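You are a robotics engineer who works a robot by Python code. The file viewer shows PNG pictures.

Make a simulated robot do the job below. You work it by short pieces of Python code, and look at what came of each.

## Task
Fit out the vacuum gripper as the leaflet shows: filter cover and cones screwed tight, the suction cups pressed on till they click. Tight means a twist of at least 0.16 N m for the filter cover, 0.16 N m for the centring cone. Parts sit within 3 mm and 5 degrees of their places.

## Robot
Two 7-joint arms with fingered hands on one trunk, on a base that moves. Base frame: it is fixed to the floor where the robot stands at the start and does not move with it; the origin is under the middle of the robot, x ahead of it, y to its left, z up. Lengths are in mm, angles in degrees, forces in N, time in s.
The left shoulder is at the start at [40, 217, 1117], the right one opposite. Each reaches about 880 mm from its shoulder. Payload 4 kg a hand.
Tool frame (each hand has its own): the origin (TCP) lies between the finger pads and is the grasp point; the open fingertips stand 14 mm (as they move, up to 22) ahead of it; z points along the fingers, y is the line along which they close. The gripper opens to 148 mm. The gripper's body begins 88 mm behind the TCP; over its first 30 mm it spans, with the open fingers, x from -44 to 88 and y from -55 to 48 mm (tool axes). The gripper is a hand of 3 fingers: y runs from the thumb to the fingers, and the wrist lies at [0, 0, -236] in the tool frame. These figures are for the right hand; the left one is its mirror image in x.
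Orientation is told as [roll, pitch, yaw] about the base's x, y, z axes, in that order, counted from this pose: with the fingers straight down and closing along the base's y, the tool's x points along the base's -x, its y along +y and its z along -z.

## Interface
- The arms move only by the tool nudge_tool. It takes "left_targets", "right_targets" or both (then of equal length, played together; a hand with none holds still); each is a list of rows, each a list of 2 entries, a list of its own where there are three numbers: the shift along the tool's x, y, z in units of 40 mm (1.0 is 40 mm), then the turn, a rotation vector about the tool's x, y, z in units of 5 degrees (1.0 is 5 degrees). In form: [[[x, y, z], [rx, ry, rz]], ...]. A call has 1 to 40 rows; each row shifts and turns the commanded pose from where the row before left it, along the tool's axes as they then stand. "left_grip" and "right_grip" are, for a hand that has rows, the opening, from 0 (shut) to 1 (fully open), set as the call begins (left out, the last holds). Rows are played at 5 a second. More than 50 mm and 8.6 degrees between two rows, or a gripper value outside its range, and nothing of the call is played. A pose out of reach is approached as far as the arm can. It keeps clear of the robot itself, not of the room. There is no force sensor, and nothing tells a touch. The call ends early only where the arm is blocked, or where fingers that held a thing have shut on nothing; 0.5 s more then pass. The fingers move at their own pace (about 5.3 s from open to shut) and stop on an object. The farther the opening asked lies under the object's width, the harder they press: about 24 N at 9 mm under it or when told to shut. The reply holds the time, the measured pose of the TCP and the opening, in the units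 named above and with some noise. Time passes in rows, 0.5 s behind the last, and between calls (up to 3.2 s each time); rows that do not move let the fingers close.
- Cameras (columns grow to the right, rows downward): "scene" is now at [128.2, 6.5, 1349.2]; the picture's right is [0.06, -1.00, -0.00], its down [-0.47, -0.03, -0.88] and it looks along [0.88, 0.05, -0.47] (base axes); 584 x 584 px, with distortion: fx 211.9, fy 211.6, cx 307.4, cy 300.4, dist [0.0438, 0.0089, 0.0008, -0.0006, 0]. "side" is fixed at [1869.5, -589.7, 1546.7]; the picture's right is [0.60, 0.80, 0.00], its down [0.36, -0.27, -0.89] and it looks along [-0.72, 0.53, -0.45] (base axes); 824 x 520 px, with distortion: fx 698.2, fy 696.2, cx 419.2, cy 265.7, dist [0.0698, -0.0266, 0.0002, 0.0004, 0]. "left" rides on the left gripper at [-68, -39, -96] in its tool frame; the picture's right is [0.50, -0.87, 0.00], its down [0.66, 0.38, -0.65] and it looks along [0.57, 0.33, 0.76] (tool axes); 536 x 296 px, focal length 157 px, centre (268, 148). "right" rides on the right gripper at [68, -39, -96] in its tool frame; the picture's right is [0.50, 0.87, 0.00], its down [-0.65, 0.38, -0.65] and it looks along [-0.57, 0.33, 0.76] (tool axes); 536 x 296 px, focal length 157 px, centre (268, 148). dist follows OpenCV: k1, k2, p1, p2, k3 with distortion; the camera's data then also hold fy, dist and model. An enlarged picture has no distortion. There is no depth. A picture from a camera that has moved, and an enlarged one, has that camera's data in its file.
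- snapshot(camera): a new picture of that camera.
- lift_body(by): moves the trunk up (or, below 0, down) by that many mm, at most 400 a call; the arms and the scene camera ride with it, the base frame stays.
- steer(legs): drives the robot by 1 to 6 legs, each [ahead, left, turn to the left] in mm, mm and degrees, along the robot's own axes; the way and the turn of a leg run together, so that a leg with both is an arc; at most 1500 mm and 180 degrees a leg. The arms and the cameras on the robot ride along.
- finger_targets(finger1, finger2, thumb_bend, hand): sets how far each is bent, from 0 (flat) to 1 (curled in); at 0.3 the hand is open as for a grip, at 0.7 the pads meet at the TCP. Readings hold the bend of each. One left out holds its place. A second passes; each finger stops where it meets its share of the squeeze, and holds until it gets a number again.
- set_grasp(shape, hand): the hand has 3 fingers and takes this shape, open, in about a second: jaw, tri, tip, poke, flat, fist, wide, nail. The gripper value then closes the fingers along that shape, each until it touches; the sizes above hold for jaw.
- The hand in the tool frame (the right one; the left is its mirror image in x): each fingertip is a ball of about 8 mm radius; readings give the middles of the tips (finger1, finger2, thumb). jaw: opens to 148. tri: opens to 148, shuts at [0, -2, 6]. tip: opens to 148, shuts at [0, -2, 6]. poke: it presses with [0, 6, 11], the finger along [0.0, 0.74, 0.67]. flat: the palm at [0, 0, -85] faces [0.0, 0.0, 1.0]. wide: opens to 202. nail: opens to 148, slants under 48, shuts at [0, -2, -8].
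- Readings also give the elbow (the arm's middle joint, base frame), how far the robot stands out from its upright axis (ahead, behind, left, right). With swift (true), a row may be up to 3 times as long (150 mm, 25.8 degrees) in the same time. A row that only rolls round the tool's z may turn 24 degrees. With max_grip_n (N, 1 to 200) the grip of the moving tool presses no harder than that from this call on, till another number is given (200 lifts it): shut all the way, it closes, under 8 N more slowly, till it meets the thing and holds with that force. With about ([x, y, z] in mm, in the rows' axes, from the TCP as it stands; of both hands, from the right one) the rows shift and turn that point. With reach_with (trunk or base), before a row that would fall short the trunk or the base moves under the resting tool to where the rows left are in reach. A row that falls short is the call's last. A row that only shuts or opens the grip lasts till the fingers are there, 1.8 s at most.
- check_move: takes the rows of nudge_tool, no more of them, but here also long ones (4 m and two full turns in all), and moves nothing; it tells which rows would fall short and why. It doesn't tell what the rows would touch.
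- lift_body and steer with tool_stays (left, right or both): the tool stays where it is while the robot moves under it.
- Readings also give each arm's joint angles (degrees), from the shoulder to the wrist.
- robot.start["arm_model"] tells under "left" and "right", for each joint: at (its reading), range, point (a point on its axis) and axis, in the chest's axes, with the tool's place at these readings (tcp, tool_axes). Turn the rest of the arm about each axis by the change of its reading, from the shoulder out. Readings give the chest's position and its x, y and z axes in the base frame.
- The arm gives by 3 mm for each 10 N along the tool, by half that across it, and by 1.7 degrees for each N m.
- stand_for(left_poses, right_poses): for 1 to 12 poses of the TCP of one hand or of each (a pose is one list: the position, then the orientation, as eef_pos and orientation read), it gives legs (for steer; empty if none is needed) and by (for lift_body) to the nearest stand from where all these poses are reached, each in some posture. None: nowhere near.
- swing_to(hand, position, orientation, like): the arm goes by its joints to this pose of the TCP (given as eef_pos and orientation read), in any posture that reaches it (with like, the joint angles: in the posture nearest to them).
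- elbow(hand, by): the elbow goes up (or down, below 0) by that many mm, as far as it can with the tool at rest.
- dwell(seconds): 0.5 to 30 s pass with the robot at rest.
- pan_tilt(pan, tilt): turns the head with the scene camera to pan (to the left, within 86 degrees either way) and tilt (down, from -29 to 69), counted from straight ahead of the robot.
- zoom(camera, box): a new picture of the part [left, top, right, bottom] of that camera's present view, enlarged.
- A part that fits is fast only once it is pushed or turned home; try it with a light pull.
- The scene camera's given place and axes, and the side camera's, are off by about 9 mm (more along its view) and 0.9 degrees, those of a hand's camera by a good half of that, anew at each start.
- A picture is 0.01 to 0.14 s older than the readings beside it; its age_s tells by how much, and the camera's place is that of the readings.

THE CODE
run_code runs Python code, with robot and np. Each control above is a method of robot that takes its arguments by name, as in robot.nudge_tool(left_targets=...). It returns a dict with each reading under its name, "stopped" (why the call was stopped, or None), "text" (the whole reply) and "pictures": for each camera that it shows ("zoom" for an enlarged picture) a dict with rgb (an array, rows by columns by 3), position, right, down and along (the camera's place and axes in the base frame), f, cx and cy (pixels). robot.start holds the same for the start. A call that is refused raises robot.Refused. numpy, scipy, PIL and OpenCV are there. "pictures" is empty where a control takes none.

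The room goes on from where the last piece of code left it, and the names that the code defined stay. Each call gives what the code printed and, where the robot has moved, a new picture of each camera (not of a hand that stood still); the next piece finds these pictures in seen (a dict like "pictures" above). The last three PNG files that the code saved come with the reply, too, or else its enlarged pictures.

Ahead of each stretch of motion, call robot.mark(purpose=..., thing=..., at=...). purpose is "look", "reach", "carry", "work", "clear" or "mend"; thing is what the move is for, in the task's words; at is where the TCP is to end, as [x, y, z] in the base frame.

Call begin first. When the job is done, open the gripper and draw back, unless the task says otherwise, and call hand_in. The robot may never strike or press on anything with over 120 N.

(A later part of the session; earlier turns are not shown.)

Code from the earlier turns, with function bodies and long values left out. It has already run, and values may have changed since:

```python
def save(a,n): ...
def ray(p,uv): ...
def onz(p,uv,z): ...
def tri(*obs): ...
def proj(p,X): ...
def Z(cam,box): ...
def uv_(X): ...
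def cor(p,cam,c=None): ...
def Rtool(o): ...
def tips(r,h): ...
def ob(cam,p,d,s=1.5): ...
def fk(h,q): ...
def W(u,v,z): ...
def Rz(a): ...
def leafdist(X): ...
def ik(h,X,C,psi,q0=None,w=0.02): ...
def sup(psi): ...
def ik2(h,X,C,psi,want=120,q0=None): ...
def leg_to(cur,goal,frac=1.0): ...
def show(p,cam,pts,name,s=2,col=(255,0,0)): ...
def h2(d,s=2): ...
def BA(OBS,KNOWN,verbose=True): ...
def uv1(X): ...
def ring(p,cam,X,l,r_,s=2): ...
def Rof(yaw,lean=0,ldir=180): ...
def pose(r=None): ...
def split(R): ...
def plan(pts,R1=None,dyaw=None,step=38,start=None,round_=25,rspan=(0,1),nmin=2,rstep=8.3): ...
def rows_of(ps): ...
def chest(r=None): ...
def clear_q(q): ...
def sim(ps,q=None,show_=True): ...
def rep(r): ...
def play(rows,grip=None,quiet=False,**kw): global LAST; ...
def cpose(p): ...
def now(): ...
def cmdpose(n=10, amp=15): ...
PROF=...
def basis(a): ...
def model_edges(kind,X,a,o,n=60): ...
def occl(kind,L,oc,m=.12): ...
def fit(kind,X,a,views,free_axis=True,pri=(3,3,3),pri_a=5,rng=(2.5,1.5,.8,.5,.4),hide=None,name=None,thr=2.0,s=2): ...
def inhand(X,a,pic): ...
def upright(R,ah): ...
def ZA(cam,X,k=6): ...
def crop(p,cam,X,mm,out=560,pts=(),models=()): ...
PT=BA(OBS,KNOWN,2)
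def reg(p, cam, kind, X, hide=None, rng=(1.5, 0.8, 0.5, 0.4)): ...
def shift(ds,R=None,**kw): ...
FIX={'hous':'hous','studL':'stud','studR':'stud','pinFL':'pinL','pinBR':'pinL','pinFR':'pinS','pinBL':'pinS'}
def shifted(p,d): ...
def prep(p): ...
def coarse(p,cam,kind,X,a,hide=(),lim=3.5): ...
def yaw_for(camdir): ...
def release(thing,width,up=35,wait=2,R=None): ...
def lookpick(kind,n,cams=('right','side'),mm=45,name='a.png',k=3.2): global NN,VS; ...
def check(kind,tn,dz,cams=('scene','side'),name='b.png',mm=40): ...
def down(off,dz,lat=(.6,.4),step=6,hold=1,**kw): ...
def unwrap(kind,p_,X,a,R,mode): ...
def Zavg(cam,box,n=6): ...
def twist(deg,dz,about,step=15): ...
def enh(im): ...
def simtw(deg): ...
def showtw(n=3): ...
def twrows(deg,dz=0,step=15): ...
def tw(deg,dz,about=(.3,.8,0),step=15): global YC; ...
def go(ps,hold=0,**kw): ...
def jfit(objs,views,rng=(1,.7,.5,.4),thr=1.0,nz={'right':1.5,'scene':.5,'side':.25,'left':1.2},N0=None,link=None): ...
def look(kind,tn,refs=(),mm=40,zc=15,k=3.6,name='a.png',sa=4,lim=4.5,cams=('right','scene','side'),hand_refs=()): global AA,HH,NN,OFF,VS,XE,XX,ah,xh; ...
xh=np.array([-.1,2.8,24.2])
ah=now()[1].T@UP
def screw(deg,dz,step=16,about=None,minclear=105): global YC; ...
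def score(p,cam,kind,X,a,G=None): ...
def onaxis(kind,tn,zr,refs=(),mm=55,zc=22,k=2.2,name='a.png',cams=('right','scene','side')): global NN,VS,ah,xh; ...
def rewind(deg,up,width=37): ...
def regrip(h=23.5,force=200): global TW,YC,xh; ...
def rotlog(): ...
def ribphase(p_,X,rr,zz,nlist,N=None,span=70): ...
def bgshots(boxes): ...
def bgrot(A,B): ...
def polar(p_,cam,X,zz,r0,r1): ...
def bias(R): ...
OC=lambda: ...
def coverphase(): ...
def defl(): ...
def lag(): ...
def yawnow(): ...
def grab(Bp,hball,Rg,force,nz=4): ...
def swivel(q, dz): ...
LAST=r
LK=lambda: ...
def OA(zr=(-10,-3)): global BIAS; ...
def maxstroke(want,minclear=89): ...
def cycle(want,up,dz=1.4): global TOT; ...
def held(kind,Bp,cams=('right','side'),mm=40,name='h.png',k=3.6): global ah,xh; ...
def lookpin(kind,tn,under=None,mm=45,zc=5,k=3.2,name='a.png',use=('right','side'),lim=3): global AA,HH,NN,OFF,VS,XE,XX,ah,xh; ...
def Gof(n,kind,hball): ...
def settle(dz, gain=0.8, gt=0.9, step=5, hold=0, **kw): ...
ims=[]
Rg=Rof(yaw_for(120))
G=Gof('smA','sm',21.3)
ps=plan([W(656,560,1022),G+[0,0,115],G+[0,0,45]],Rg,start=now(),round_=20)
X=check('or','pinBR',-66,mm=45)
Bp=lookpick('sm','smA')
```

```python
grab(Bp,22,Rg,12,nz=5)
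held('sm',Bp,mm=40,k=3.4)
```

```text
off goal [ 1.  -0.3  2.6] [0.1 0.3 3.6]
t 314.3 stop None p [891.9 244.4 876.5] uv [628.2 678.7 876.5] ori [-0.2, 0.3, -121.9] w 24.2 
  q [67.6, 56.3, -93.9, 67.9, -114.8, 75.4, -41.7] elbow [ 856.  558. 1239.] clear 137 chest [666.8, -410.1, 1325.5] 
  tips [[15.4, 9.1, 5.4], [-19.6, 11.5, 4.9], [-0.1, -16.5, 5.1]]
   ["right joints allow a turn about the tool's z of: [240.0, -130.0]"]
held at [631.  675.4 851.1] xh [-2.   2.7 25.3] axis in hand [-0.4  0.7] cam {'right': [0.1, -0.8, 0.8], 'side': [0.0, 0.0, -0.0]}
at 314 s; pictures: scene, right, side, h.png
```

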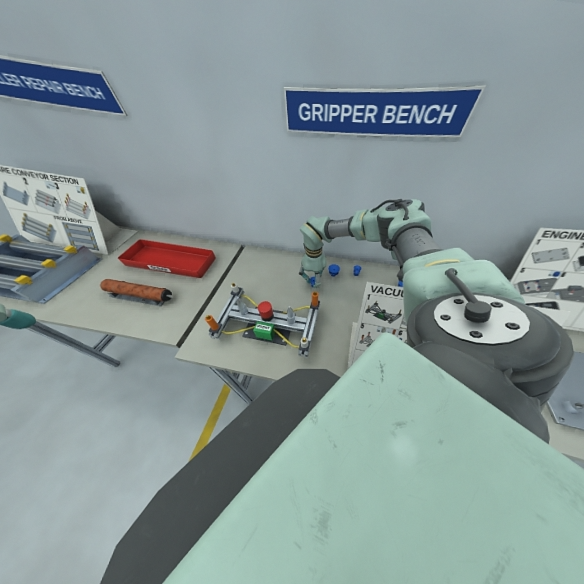

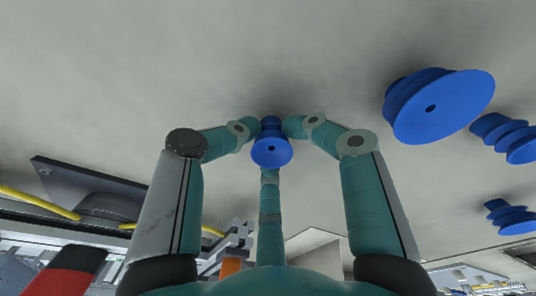

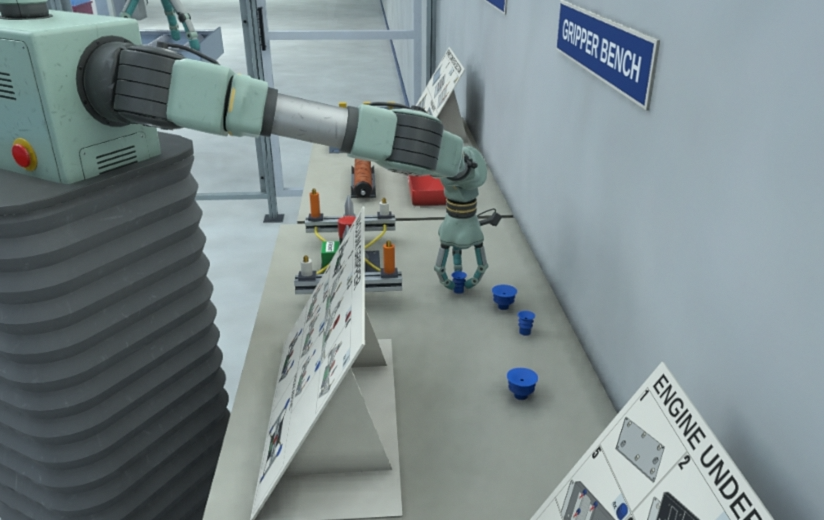

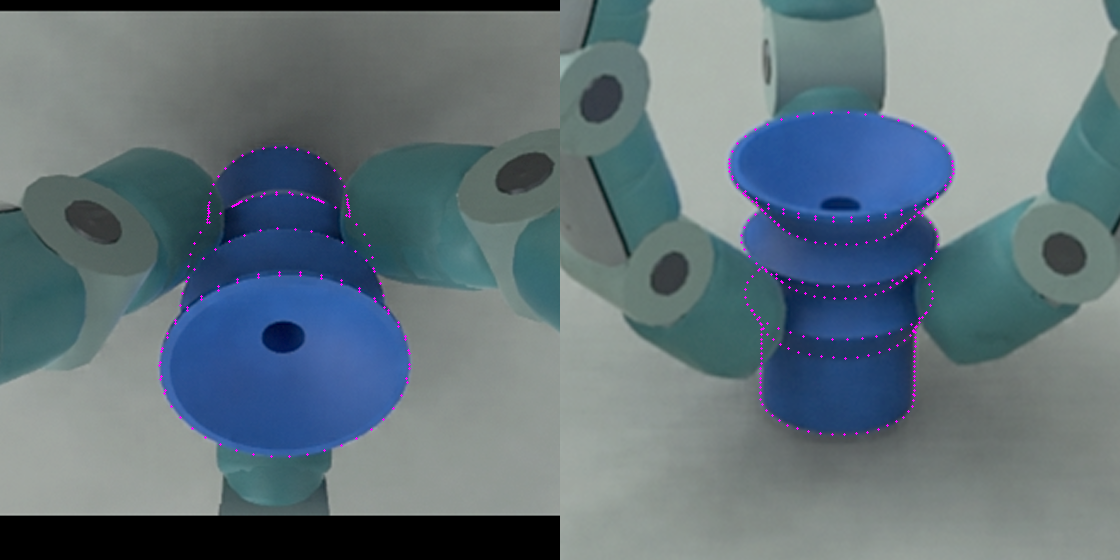

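```python
p,R=now();Rp=upright(Rof(yaw_for(120)),ah);goal=PT['pinFL']+[0,0,6]-Rp@xh-bias(Rp)
robot.mark(purpose='carry',thing='small suction cup',at=(goal-[0,0,12]).round().tolist())
ps=plan([p+[0,0,85],W(545,585,1045),goal+[0,0,30],goal],Rp,start=(p,R),rspan=(.25,.85),round_=16);sim(ps)
go(ps,2,grip=0,max_grip_n=200)
lookpin('sm','pinFL',under='spFL',zc=5,mm=48,k=2.8,use=('right','side','scene'))
```

```text
sim n 16 end [  84.   17.  -93.   75. -125.  101.   -7.] elbow [ 620.  466. 1285.] clear end 235 min 141 err 0.0
t 319.2 stop None p [ 503.6  129.1 1015.9] uv [ 359.4  375.7 1015.9] ori [0.5, -0.5, -121.8] w 24.2 
  q [84.0, 18.4, -93.1, 77.9, -125.5, 101.2, -5.1] elbow [ 625.  471. 1292.] clear 233 chest [664.6, -409.9, 1323.9] 
  tips [[15.9, 8.8, 4.5], [-17.7, 11.3, 5.5], [-0.5, -16.1, 5.8]]
   ["right joints allow a turn about the tool's z of: [200.0, -170.0]"]
  off goal [ 2.1 -1.2 -2. ] [ 0.1 -1.  -0.6]
part-target [ 0.79 -1.63  5.23] coarse [ 1.1 -1.8  5.2] tilt [-0.5  0.3] | refs [[-0.1, 0.1, -0.3], [0.1, -0.1, 0.1]] | cam {'right': [-1.9, -0.7, 1.0], 'scene': [0.0, -0.3, -0.0], 'side': [0.0, 0.2, -0.0]} | moved in hand [ 0.2 -0.1  1. ] xh [-2.1  2.9 24.3] [-0.2  0. ]
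at 319 s; pictures: scene, right, side, a.png
```

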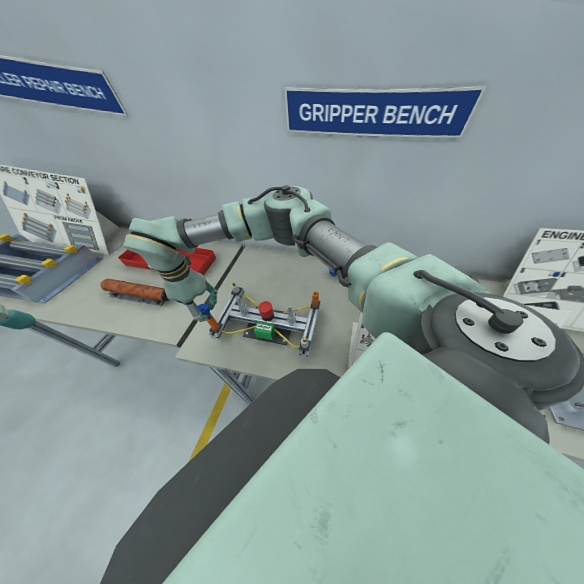

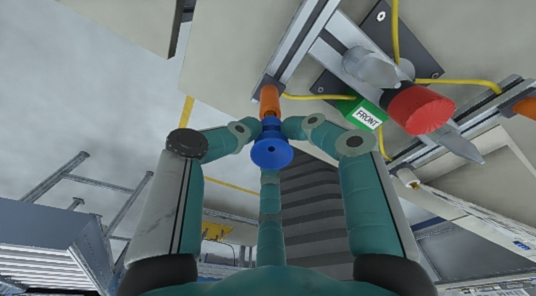

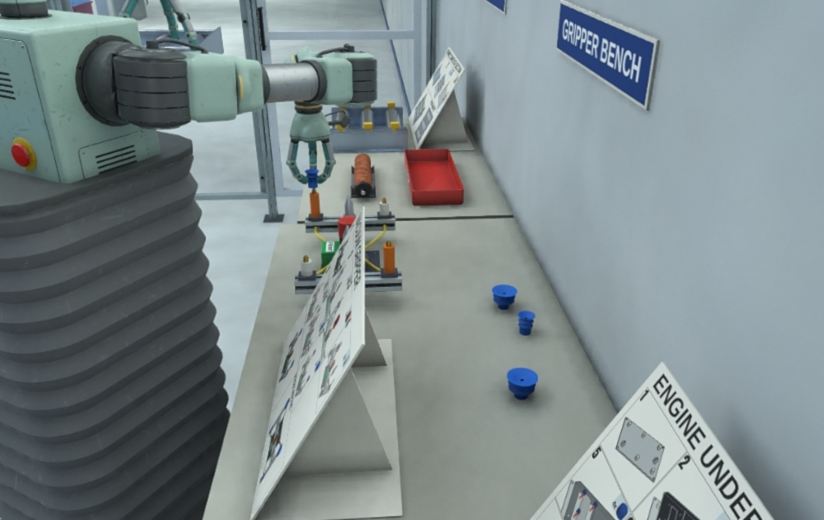

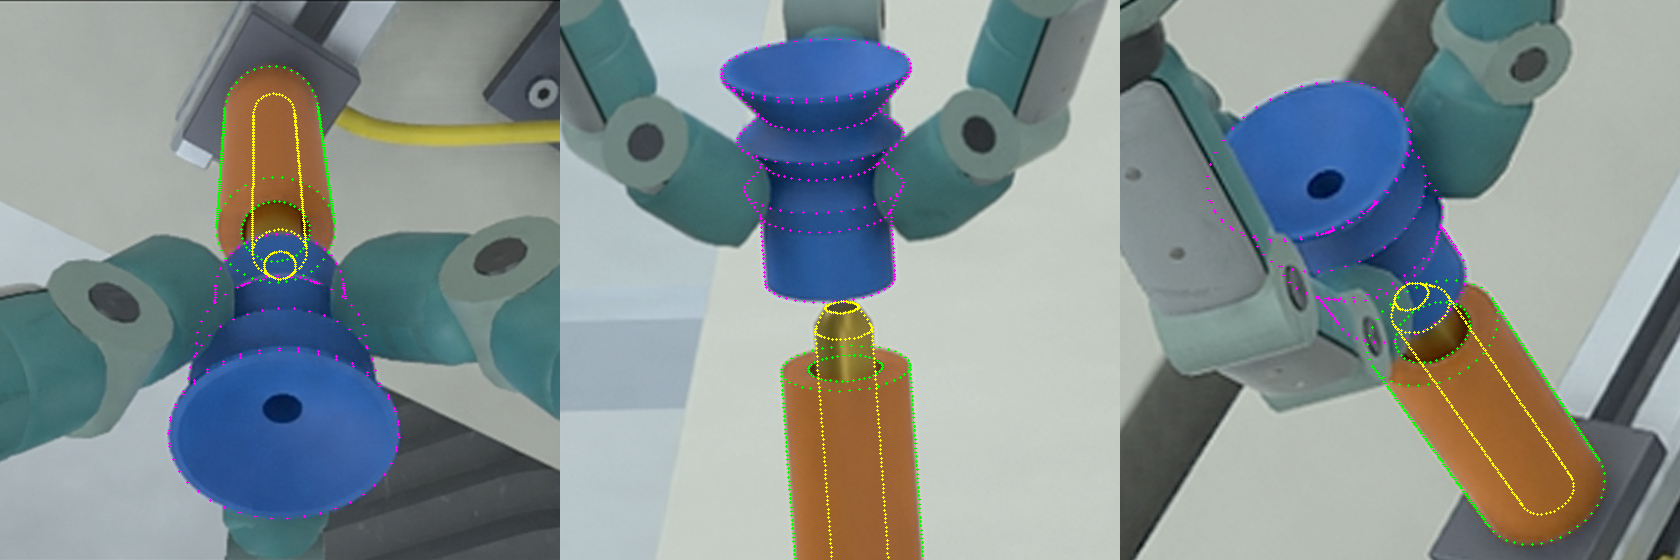

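```python
settle(OFF[2]+2.5,gain=.6)
lookpin('sm','pinFL',under='spFL',zc=3,mm=48,k=2.8,use=('right','side','scene'))
def gap():
    pc,Rc=cmdpose();p,R=now();p2,_=pose();print('cmd',uv1(pc),'cmd-now',uv1(pc-p),'cmd-read',uv1(pc-p2));return pc
gap()
```

```text
t 320.1 stop None p [ 504.8  128.3 1009.8] uv [ 360.8  375.6 1009.8] ori [0.5, -0.5, -121.8] w 24.2 
  q [83.3, 18.3, -93.2, 77.4, -125.7, 100.6, -5.1] elbow [ 625.  466. 1283.] clear 231 chest [664.5, -409.8, 1323.9] 
  tips [[15.9, 8.8, 4.5], [-17.7, 11.3, 5.5], [-0.5, -16.1, 5.8]]
   ["right joints allow a turn about the tool's z of: [200.0, -170.0]"]
part-target [ 0.72 -0.96 -1.16] coarse [ 0.7 -0.6 -1.2] tilt [-0.4  0.2] | refs [[0.0, 0.1, -0.2], [-0.0, -0.1, 0.1]] | cam {'right': [-0.4, -0.4, 1.5], 'scene': [0.1, -0.2, -0.1], 'side': [0.0, 0.2, -0.1]} | moved in hand [ 0.  0. -0.] xh [-2.1  2.9 24.3] [-0.2  0.1]
cmd [ 360.   375.2 1009.5] cmd-now [ 0.3 -0.7  1.9] cmd-read [-0.9 -0.4 -0.3]
at 320 s; pictures: scene, right, side, a.png
```

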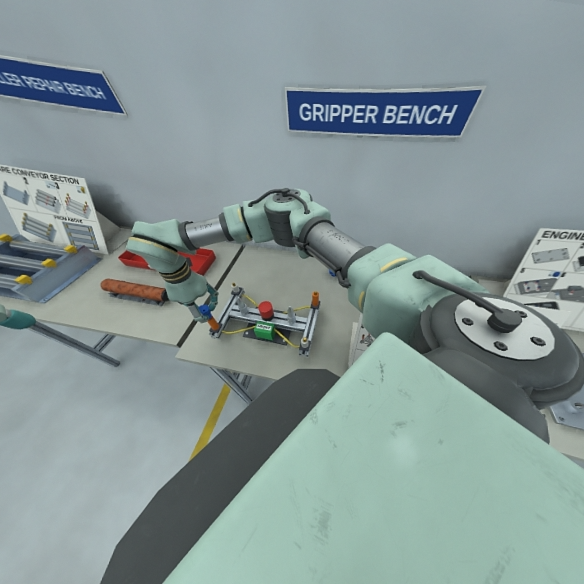

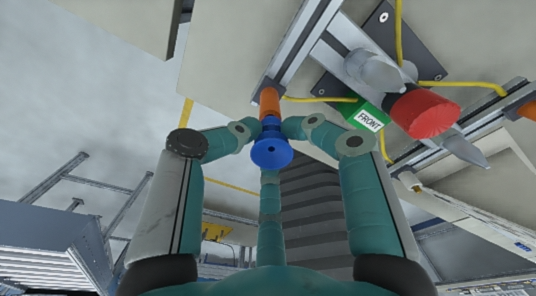

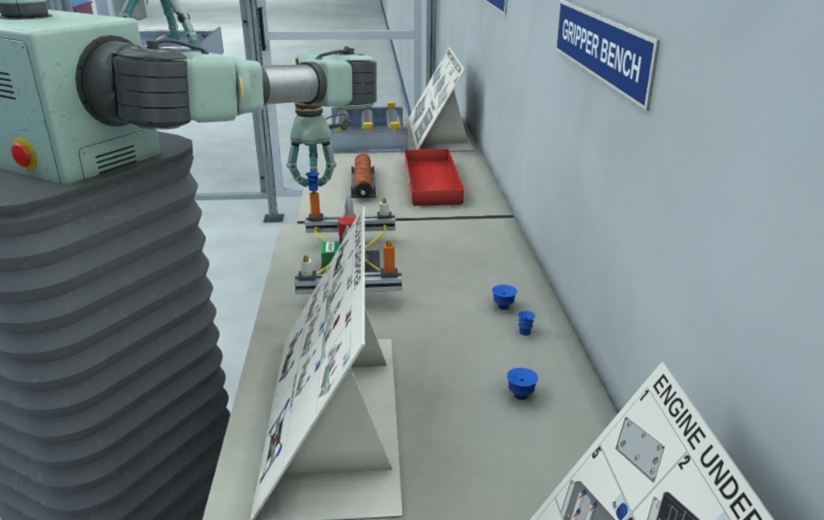

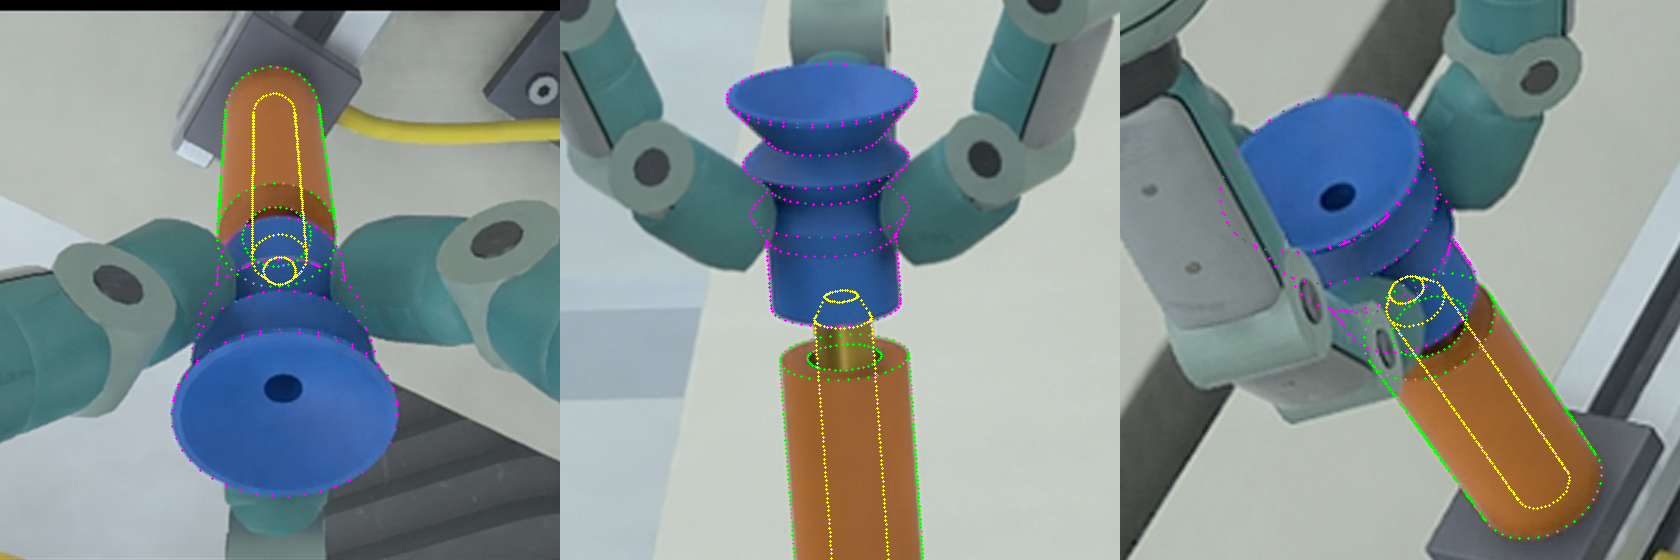

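```python
p,R=now();robot.mark(purpose='work',thing='small suction cup',at=(p-[0,0,10]).round().tolist())
down(OFF*[.8,.8,1],13,lat=(.8,.2),step=4,hold=1)
X=onaxis('sm','pinFL',(-13,0),refs=('spFL',),zc=0,mm=45,k=2.8);gap()
```

```text
t 321.3 stop None p [ 503.7  129.5 1000.1] uv [ 359.3  376.  1000.1] ori [0.2, -0.4, -121.8] w 24.3 
  q [82.3, 18.0, -93.4, 76.3, -126.0, 99.4, -5.1] elbow [ 624.  468. 1278.] clear 228 chest [665.7, -411.5, 1324.5] 
  tips [[14.5, 9.0, 5.5], [-17.4, 9.6, 5.0], [-0.5, -16.1, 5.8]]
   ["right joints allow a turn about the tool's z of: [200.0, -170.0]"]
on axis: scan z -10.6 fit [ -0.3  -0.2 -10.7] tilt [-0.3  0.1] xh [-2.   3.  23.9] {'right': [-1.2, 0.4, 1.1], 'scene': [0.1, -0.2, -0.2], 'side': [0.0, 0.1, -0.1]}
cmd [359.6 375.8 996.6] cmd-now [-0.  -0.1 -1.4] cmd-read [ 0.3 -0.3 -3.5]
at 321 s; pictures: scene, right, side, a.png
```

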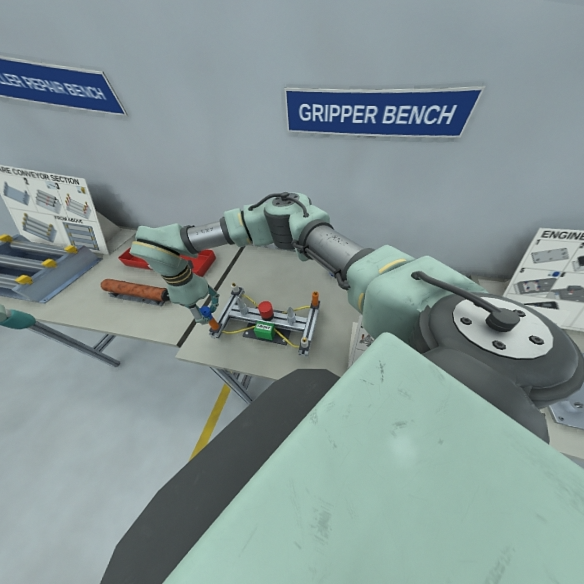

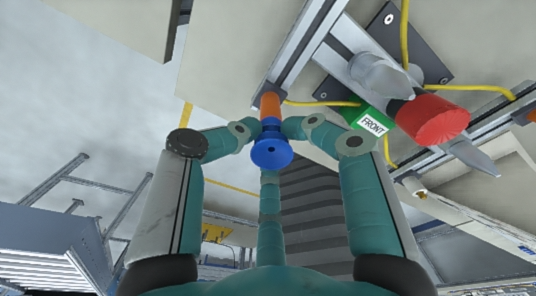

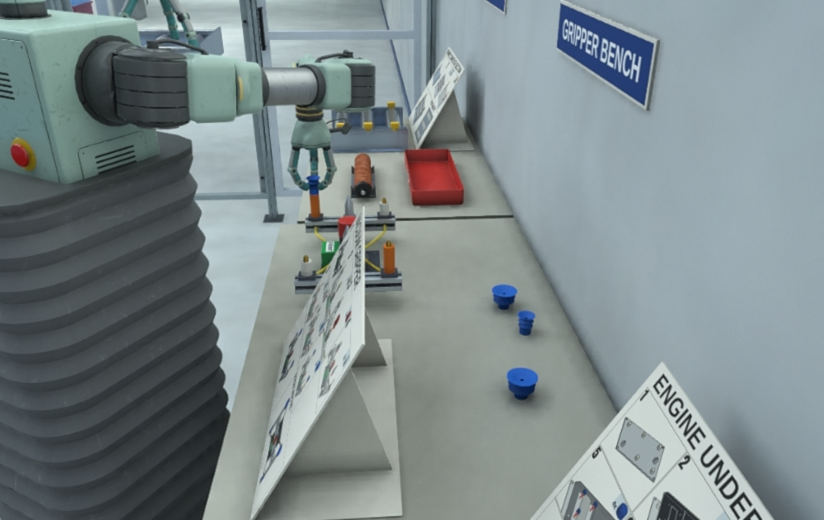

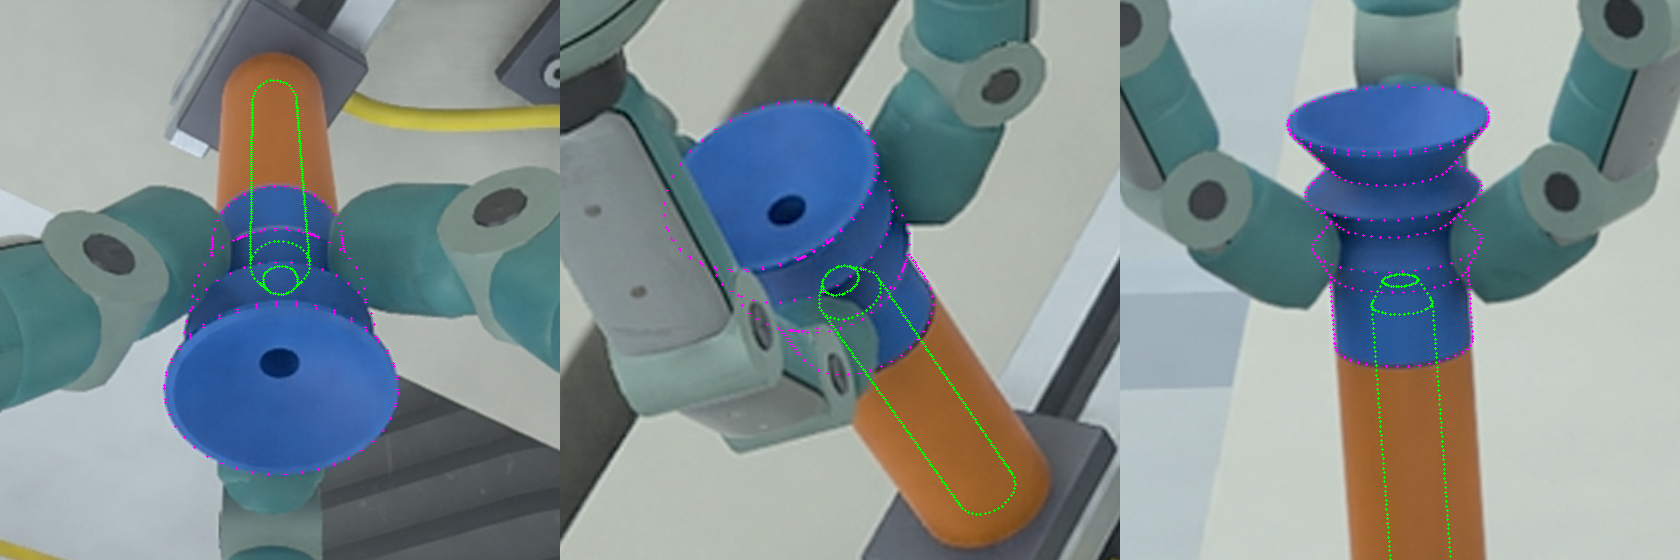

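```python
shift([(0,0,-2),(0,0,-2),(0,0,0)],quiet=True)
X=onaxis('sm','pinFL',(-13,0),refs=('spFL',),zc=0,mm=45,k=2.8);gap();print(LAST['right_fingertips'])
```

```text
on axis: scan z -10.6 fit [ -0.3  -0.2 -10.7] tilt [-0.3  0.1] xh [-2.   3.2 23.6] {'right': [-1.2, 0.4, 1.1], 'scene': [0.1, -0.2, -0.2], 'side': [0.0, 0.1, -0.1]}
cmd [359.4 376.1 992.8] cmd-now [ 0.   0.2 -4.9] cmd-read [ 0.4  0.  -6.9]
[[14.5, 9.0, 5.5], [-18.1, 10.9, 4.6], [-0.5, -16.1, 5.8]]
at 322 s; pictures: scene, side, a.png
```

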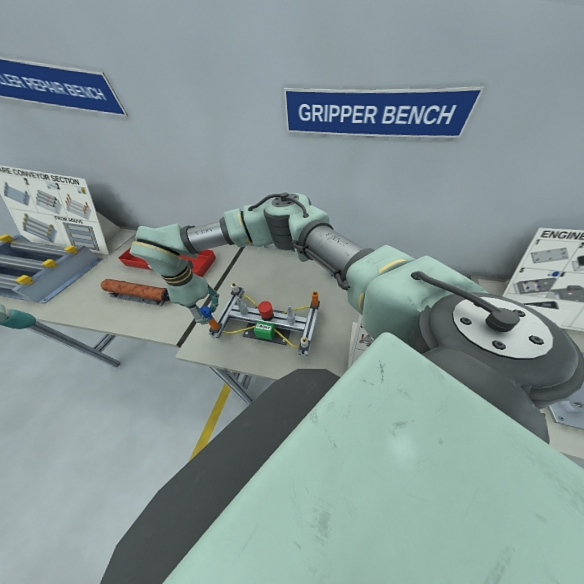

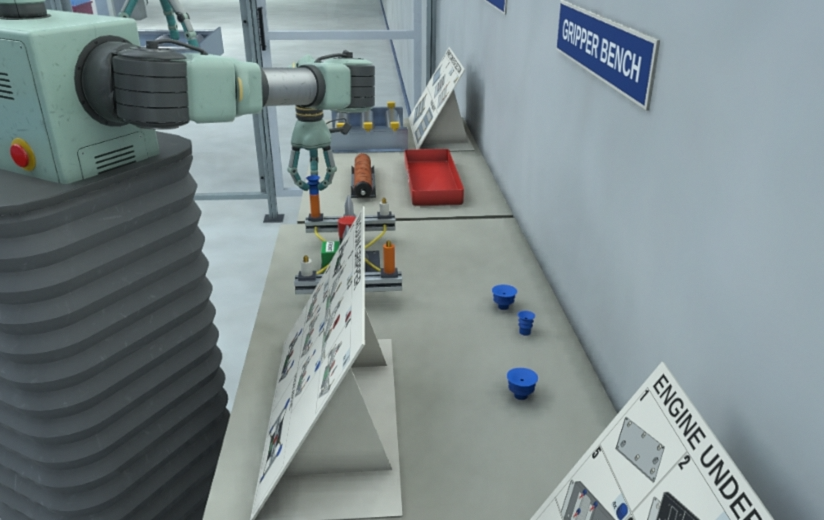

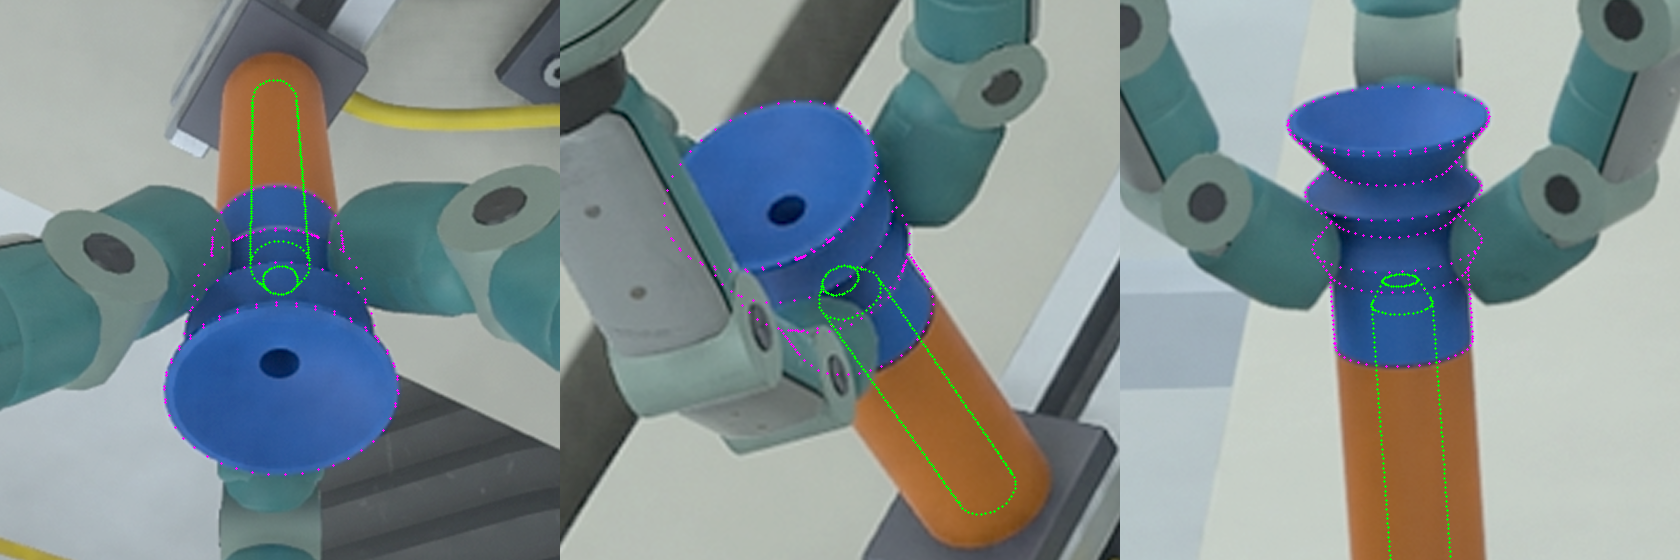

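```python
shift([(0,0,4),(0,0,4),(0,0,2.3),(0,0,0)],quiet=True)
X=onaxis('sm','pinFL',(-13,0),refs=('spFL',),zc=0,mm=45,k=2.8);gap();print(LAST['right_fingertips'])
```

```text
on axis: scan z -10.6 fit [ -0.3  -0.2 -10.7] tilt [-0.3  0.1] xh [-2.   2.8 24.4] {'right': [0.4, -0.1, 0.7], 'scene': [0.3, -0.2, -0.3], 'side': [0.0, 0.1, -0.0]}
cmd [ 359.5  375.8 1002.6] cmd-now [ 1.5 -0.5  3.7] cmd-read [ 0.6 -1.2  2.1]
[[15.8, 9.4, 5.3], [-17.7, 9.5, 4.5], [-0.5, -16.1, 5.8]]
at 323 s; pictures: scene, side, a.png
```

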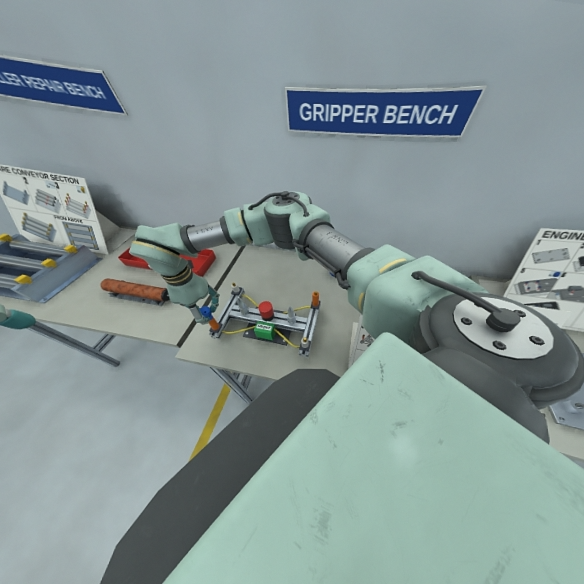

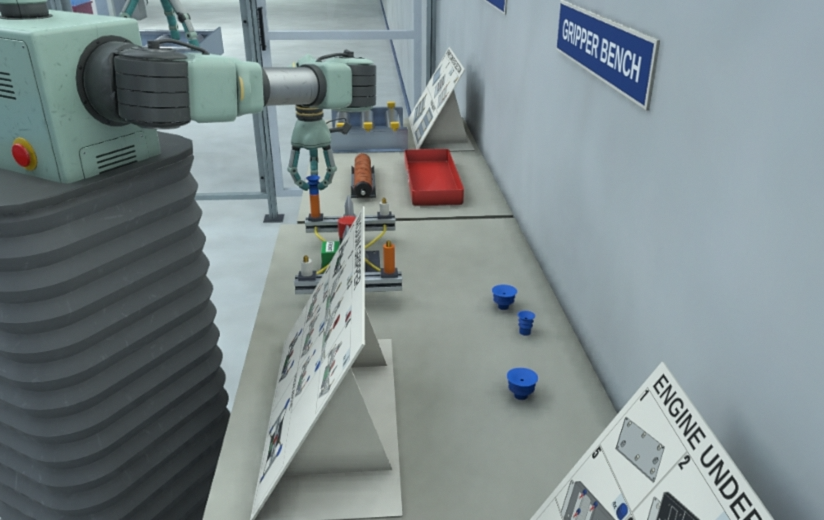

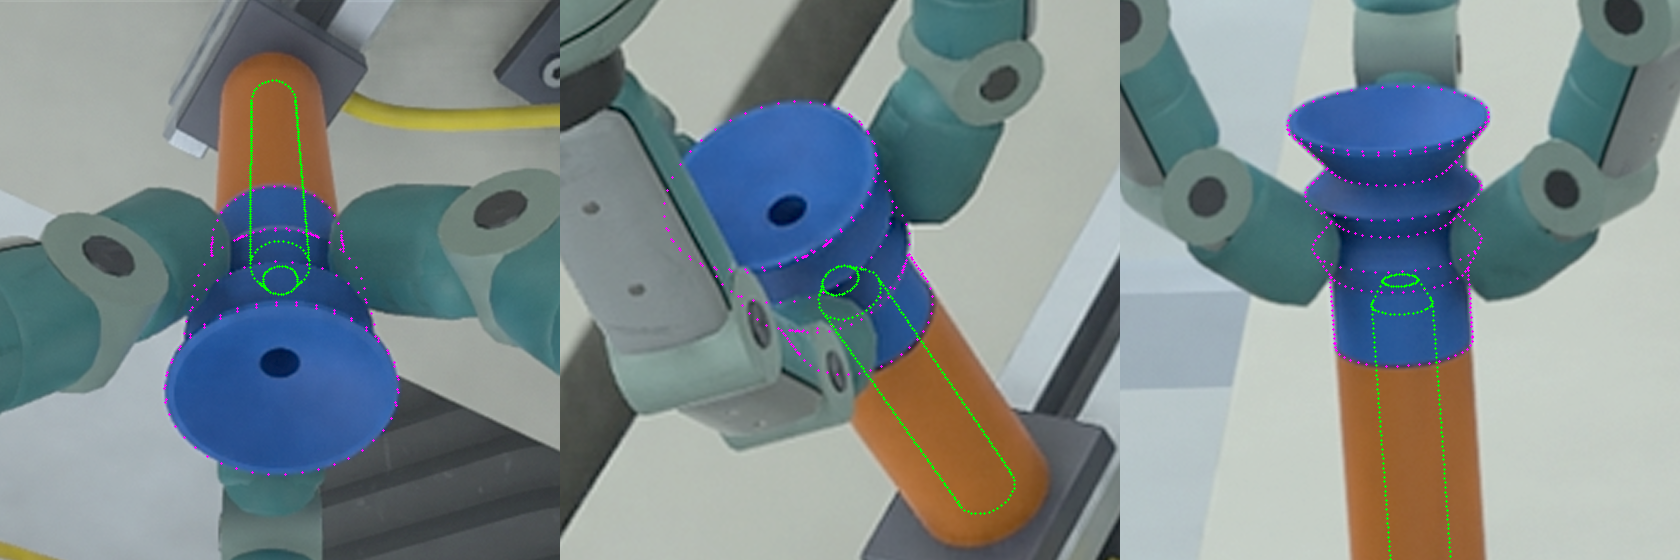

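```python
shift([(0,0,1.8),(0,0,0)],quiet=True)
X=onaxis('sm','pinFL',(-13,0),refs=('spFL',),zc=0,mm=45,k=2.8);gap();print(LAST['right_fingertips'])
```

```text
on axis: scan z -5.3 fit [-0.5 -0.3 -5.8] tilt [-0.9  0.2] xh [-1.9  2.9 24.3] {'right': [-0.5, -0.1, 1.3], 'scene': [0.2, -0.2, -0.2], 'side': [0.0, 0.2, -0.0]}
cmd [ 359.5  375.6 1004.1] cmd-now [ 0.7 -0.4  0.9] cmd-read [-0.1 -0.3 -1.3]
[[15.8, 9.4, 5.3], [-17.7, 9.5, 4.5], [-0.2, -17.7, 4.6]]
at 324 s; pictures: scene, right, side, a.png
```

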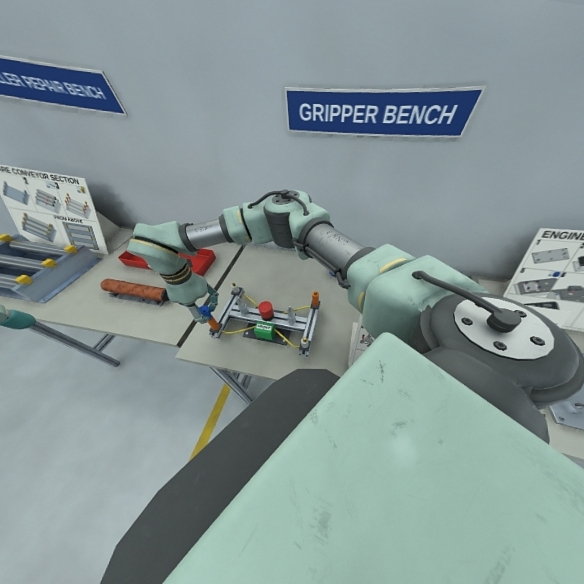

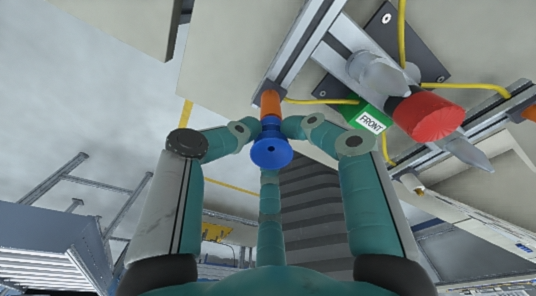

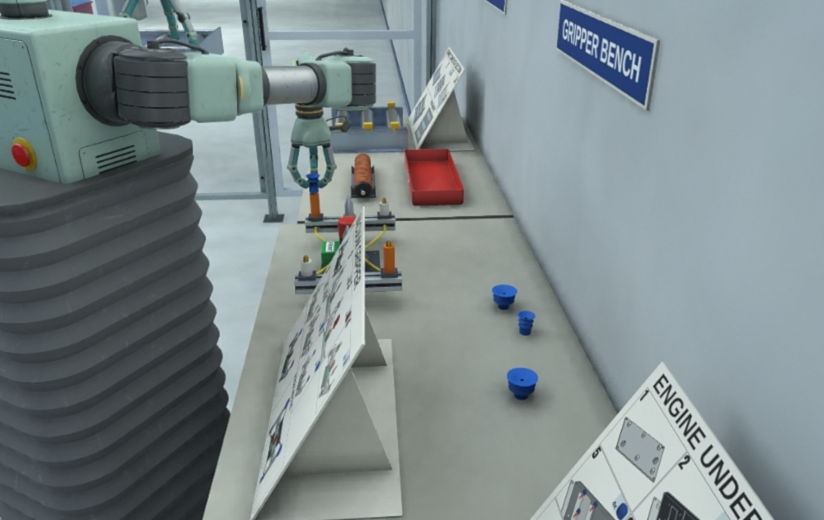

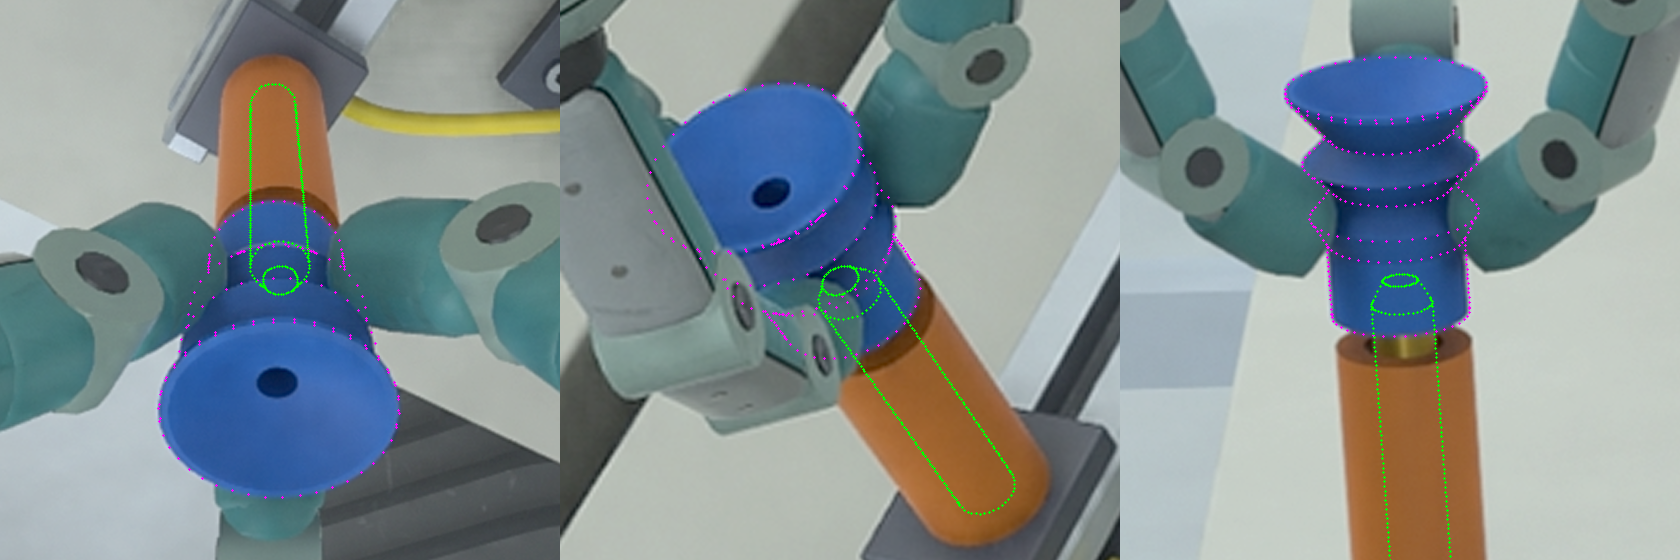

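```python
p,R=now();robot.mark(purpose='mend',thing='small suction cup',at=(p+[0,0,15]).round().tolist())
shift([(0,0,4),(0,0,7),(0,0,4)],quiet=True)
lookpin('sm','pinFL',under='spFL',zc=5,mm=48,k=2.8,use=('right','side','scene'));gap()
```

```text
part-target [-1.4   0.09  7.44] coarse [-1.7  0.5  7. ] tilt [-0.5  0.7] | refs [[0.2, 0.1, -0.2], [-0.1, -0.1, 0.1]] | cam {'right': [-0.4, -0.2, 0.6], 'scene': [0.1, -0.1, -0.2], 'side': [0.1, 0.2, -0.0]} | moved in hand [-0.3 -0.2  0. ] xh [-2.1  2.6 24.3] [0.2 0. ]
cmd [ 359.5  375.5 1019.1] cmd-now [ 1.6 -1.2  1.9] cmd-read [ 0.5 -1.1  0.8]
at 325 s; pictures: scene, right, side, a.png
```

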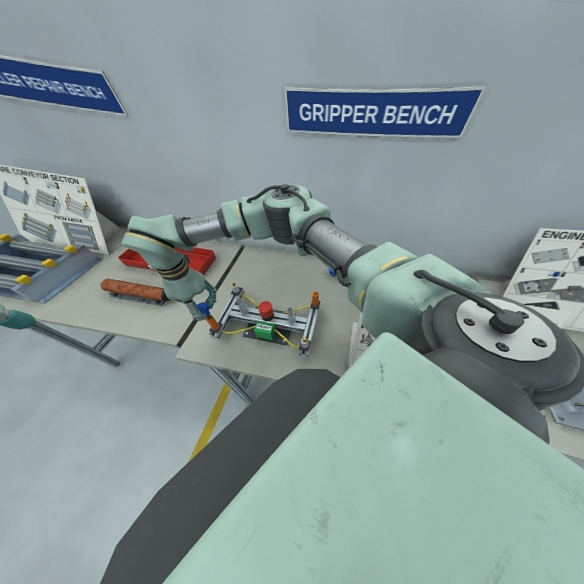

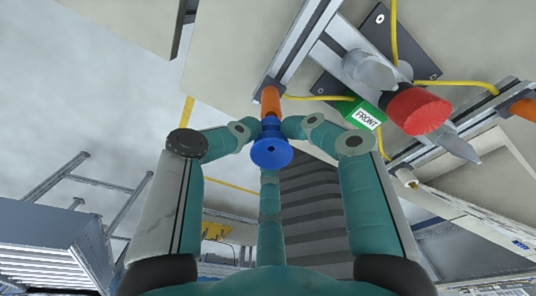

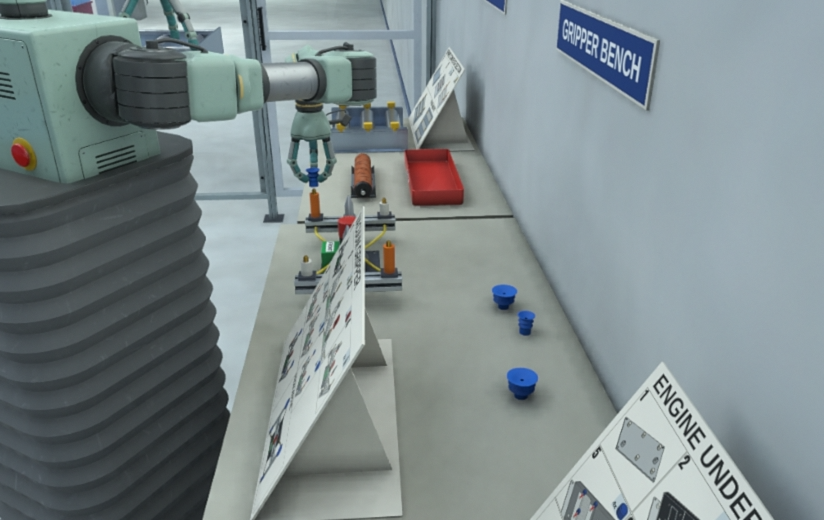

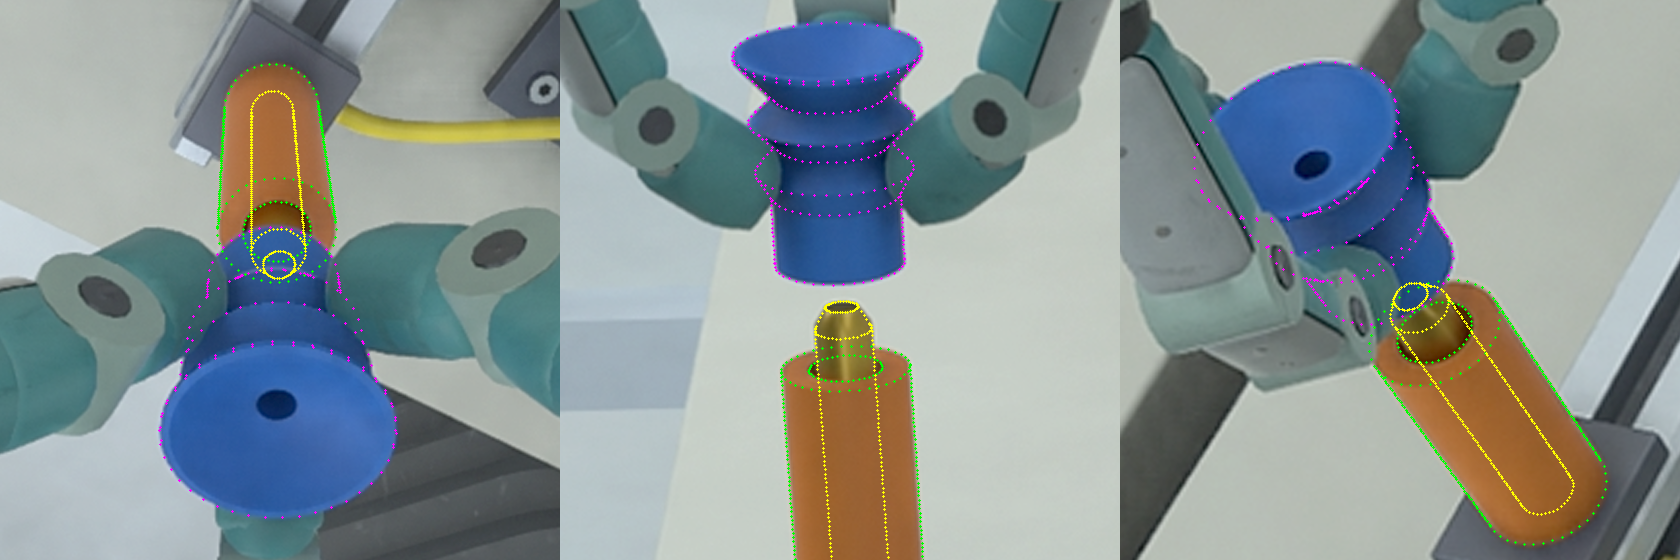

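```python
p,R=now();robot.mark(purpose='work',thing='small suction cup',at=(p-[0,0,18]).round().tolist())
shift([(.5,0,-3),(.2,0,-5),(0,0,-5),(0,0,-5),(0,0,-4),(0,0,-3),(0,0,-2),(0,0,0)],quiet=True)
X=onaxis('sm','pinFL',(-13,0),refs=('spFL',),zc=0,mm=45,k=2.8);gap();print(LAST['right_fingertips'])
```

```text
on axis: scan z -10.6 fit [ -0.3  -0.2 -10.7] tilt [-0.3  0.1] xh [-2.   3.1 23.5] {'right': [-1.5, 0.1, 0.5], 'scene': [0.3, -0.2, -0.3], 'side': [0.0, 0.1, -0.1]}
cmd [360.1 375.8 992.5] cmd-now [ 0.3 -0.3 -5.8] cmd-read [ 0.8  0.5 -6. ]
[[15.8, 9.4, 5.3], [-18.3, 9.9, 4.2], [-0.3, -16.1, 5.2]]
at 327 s; pictures: scene, right, side, a.png
```

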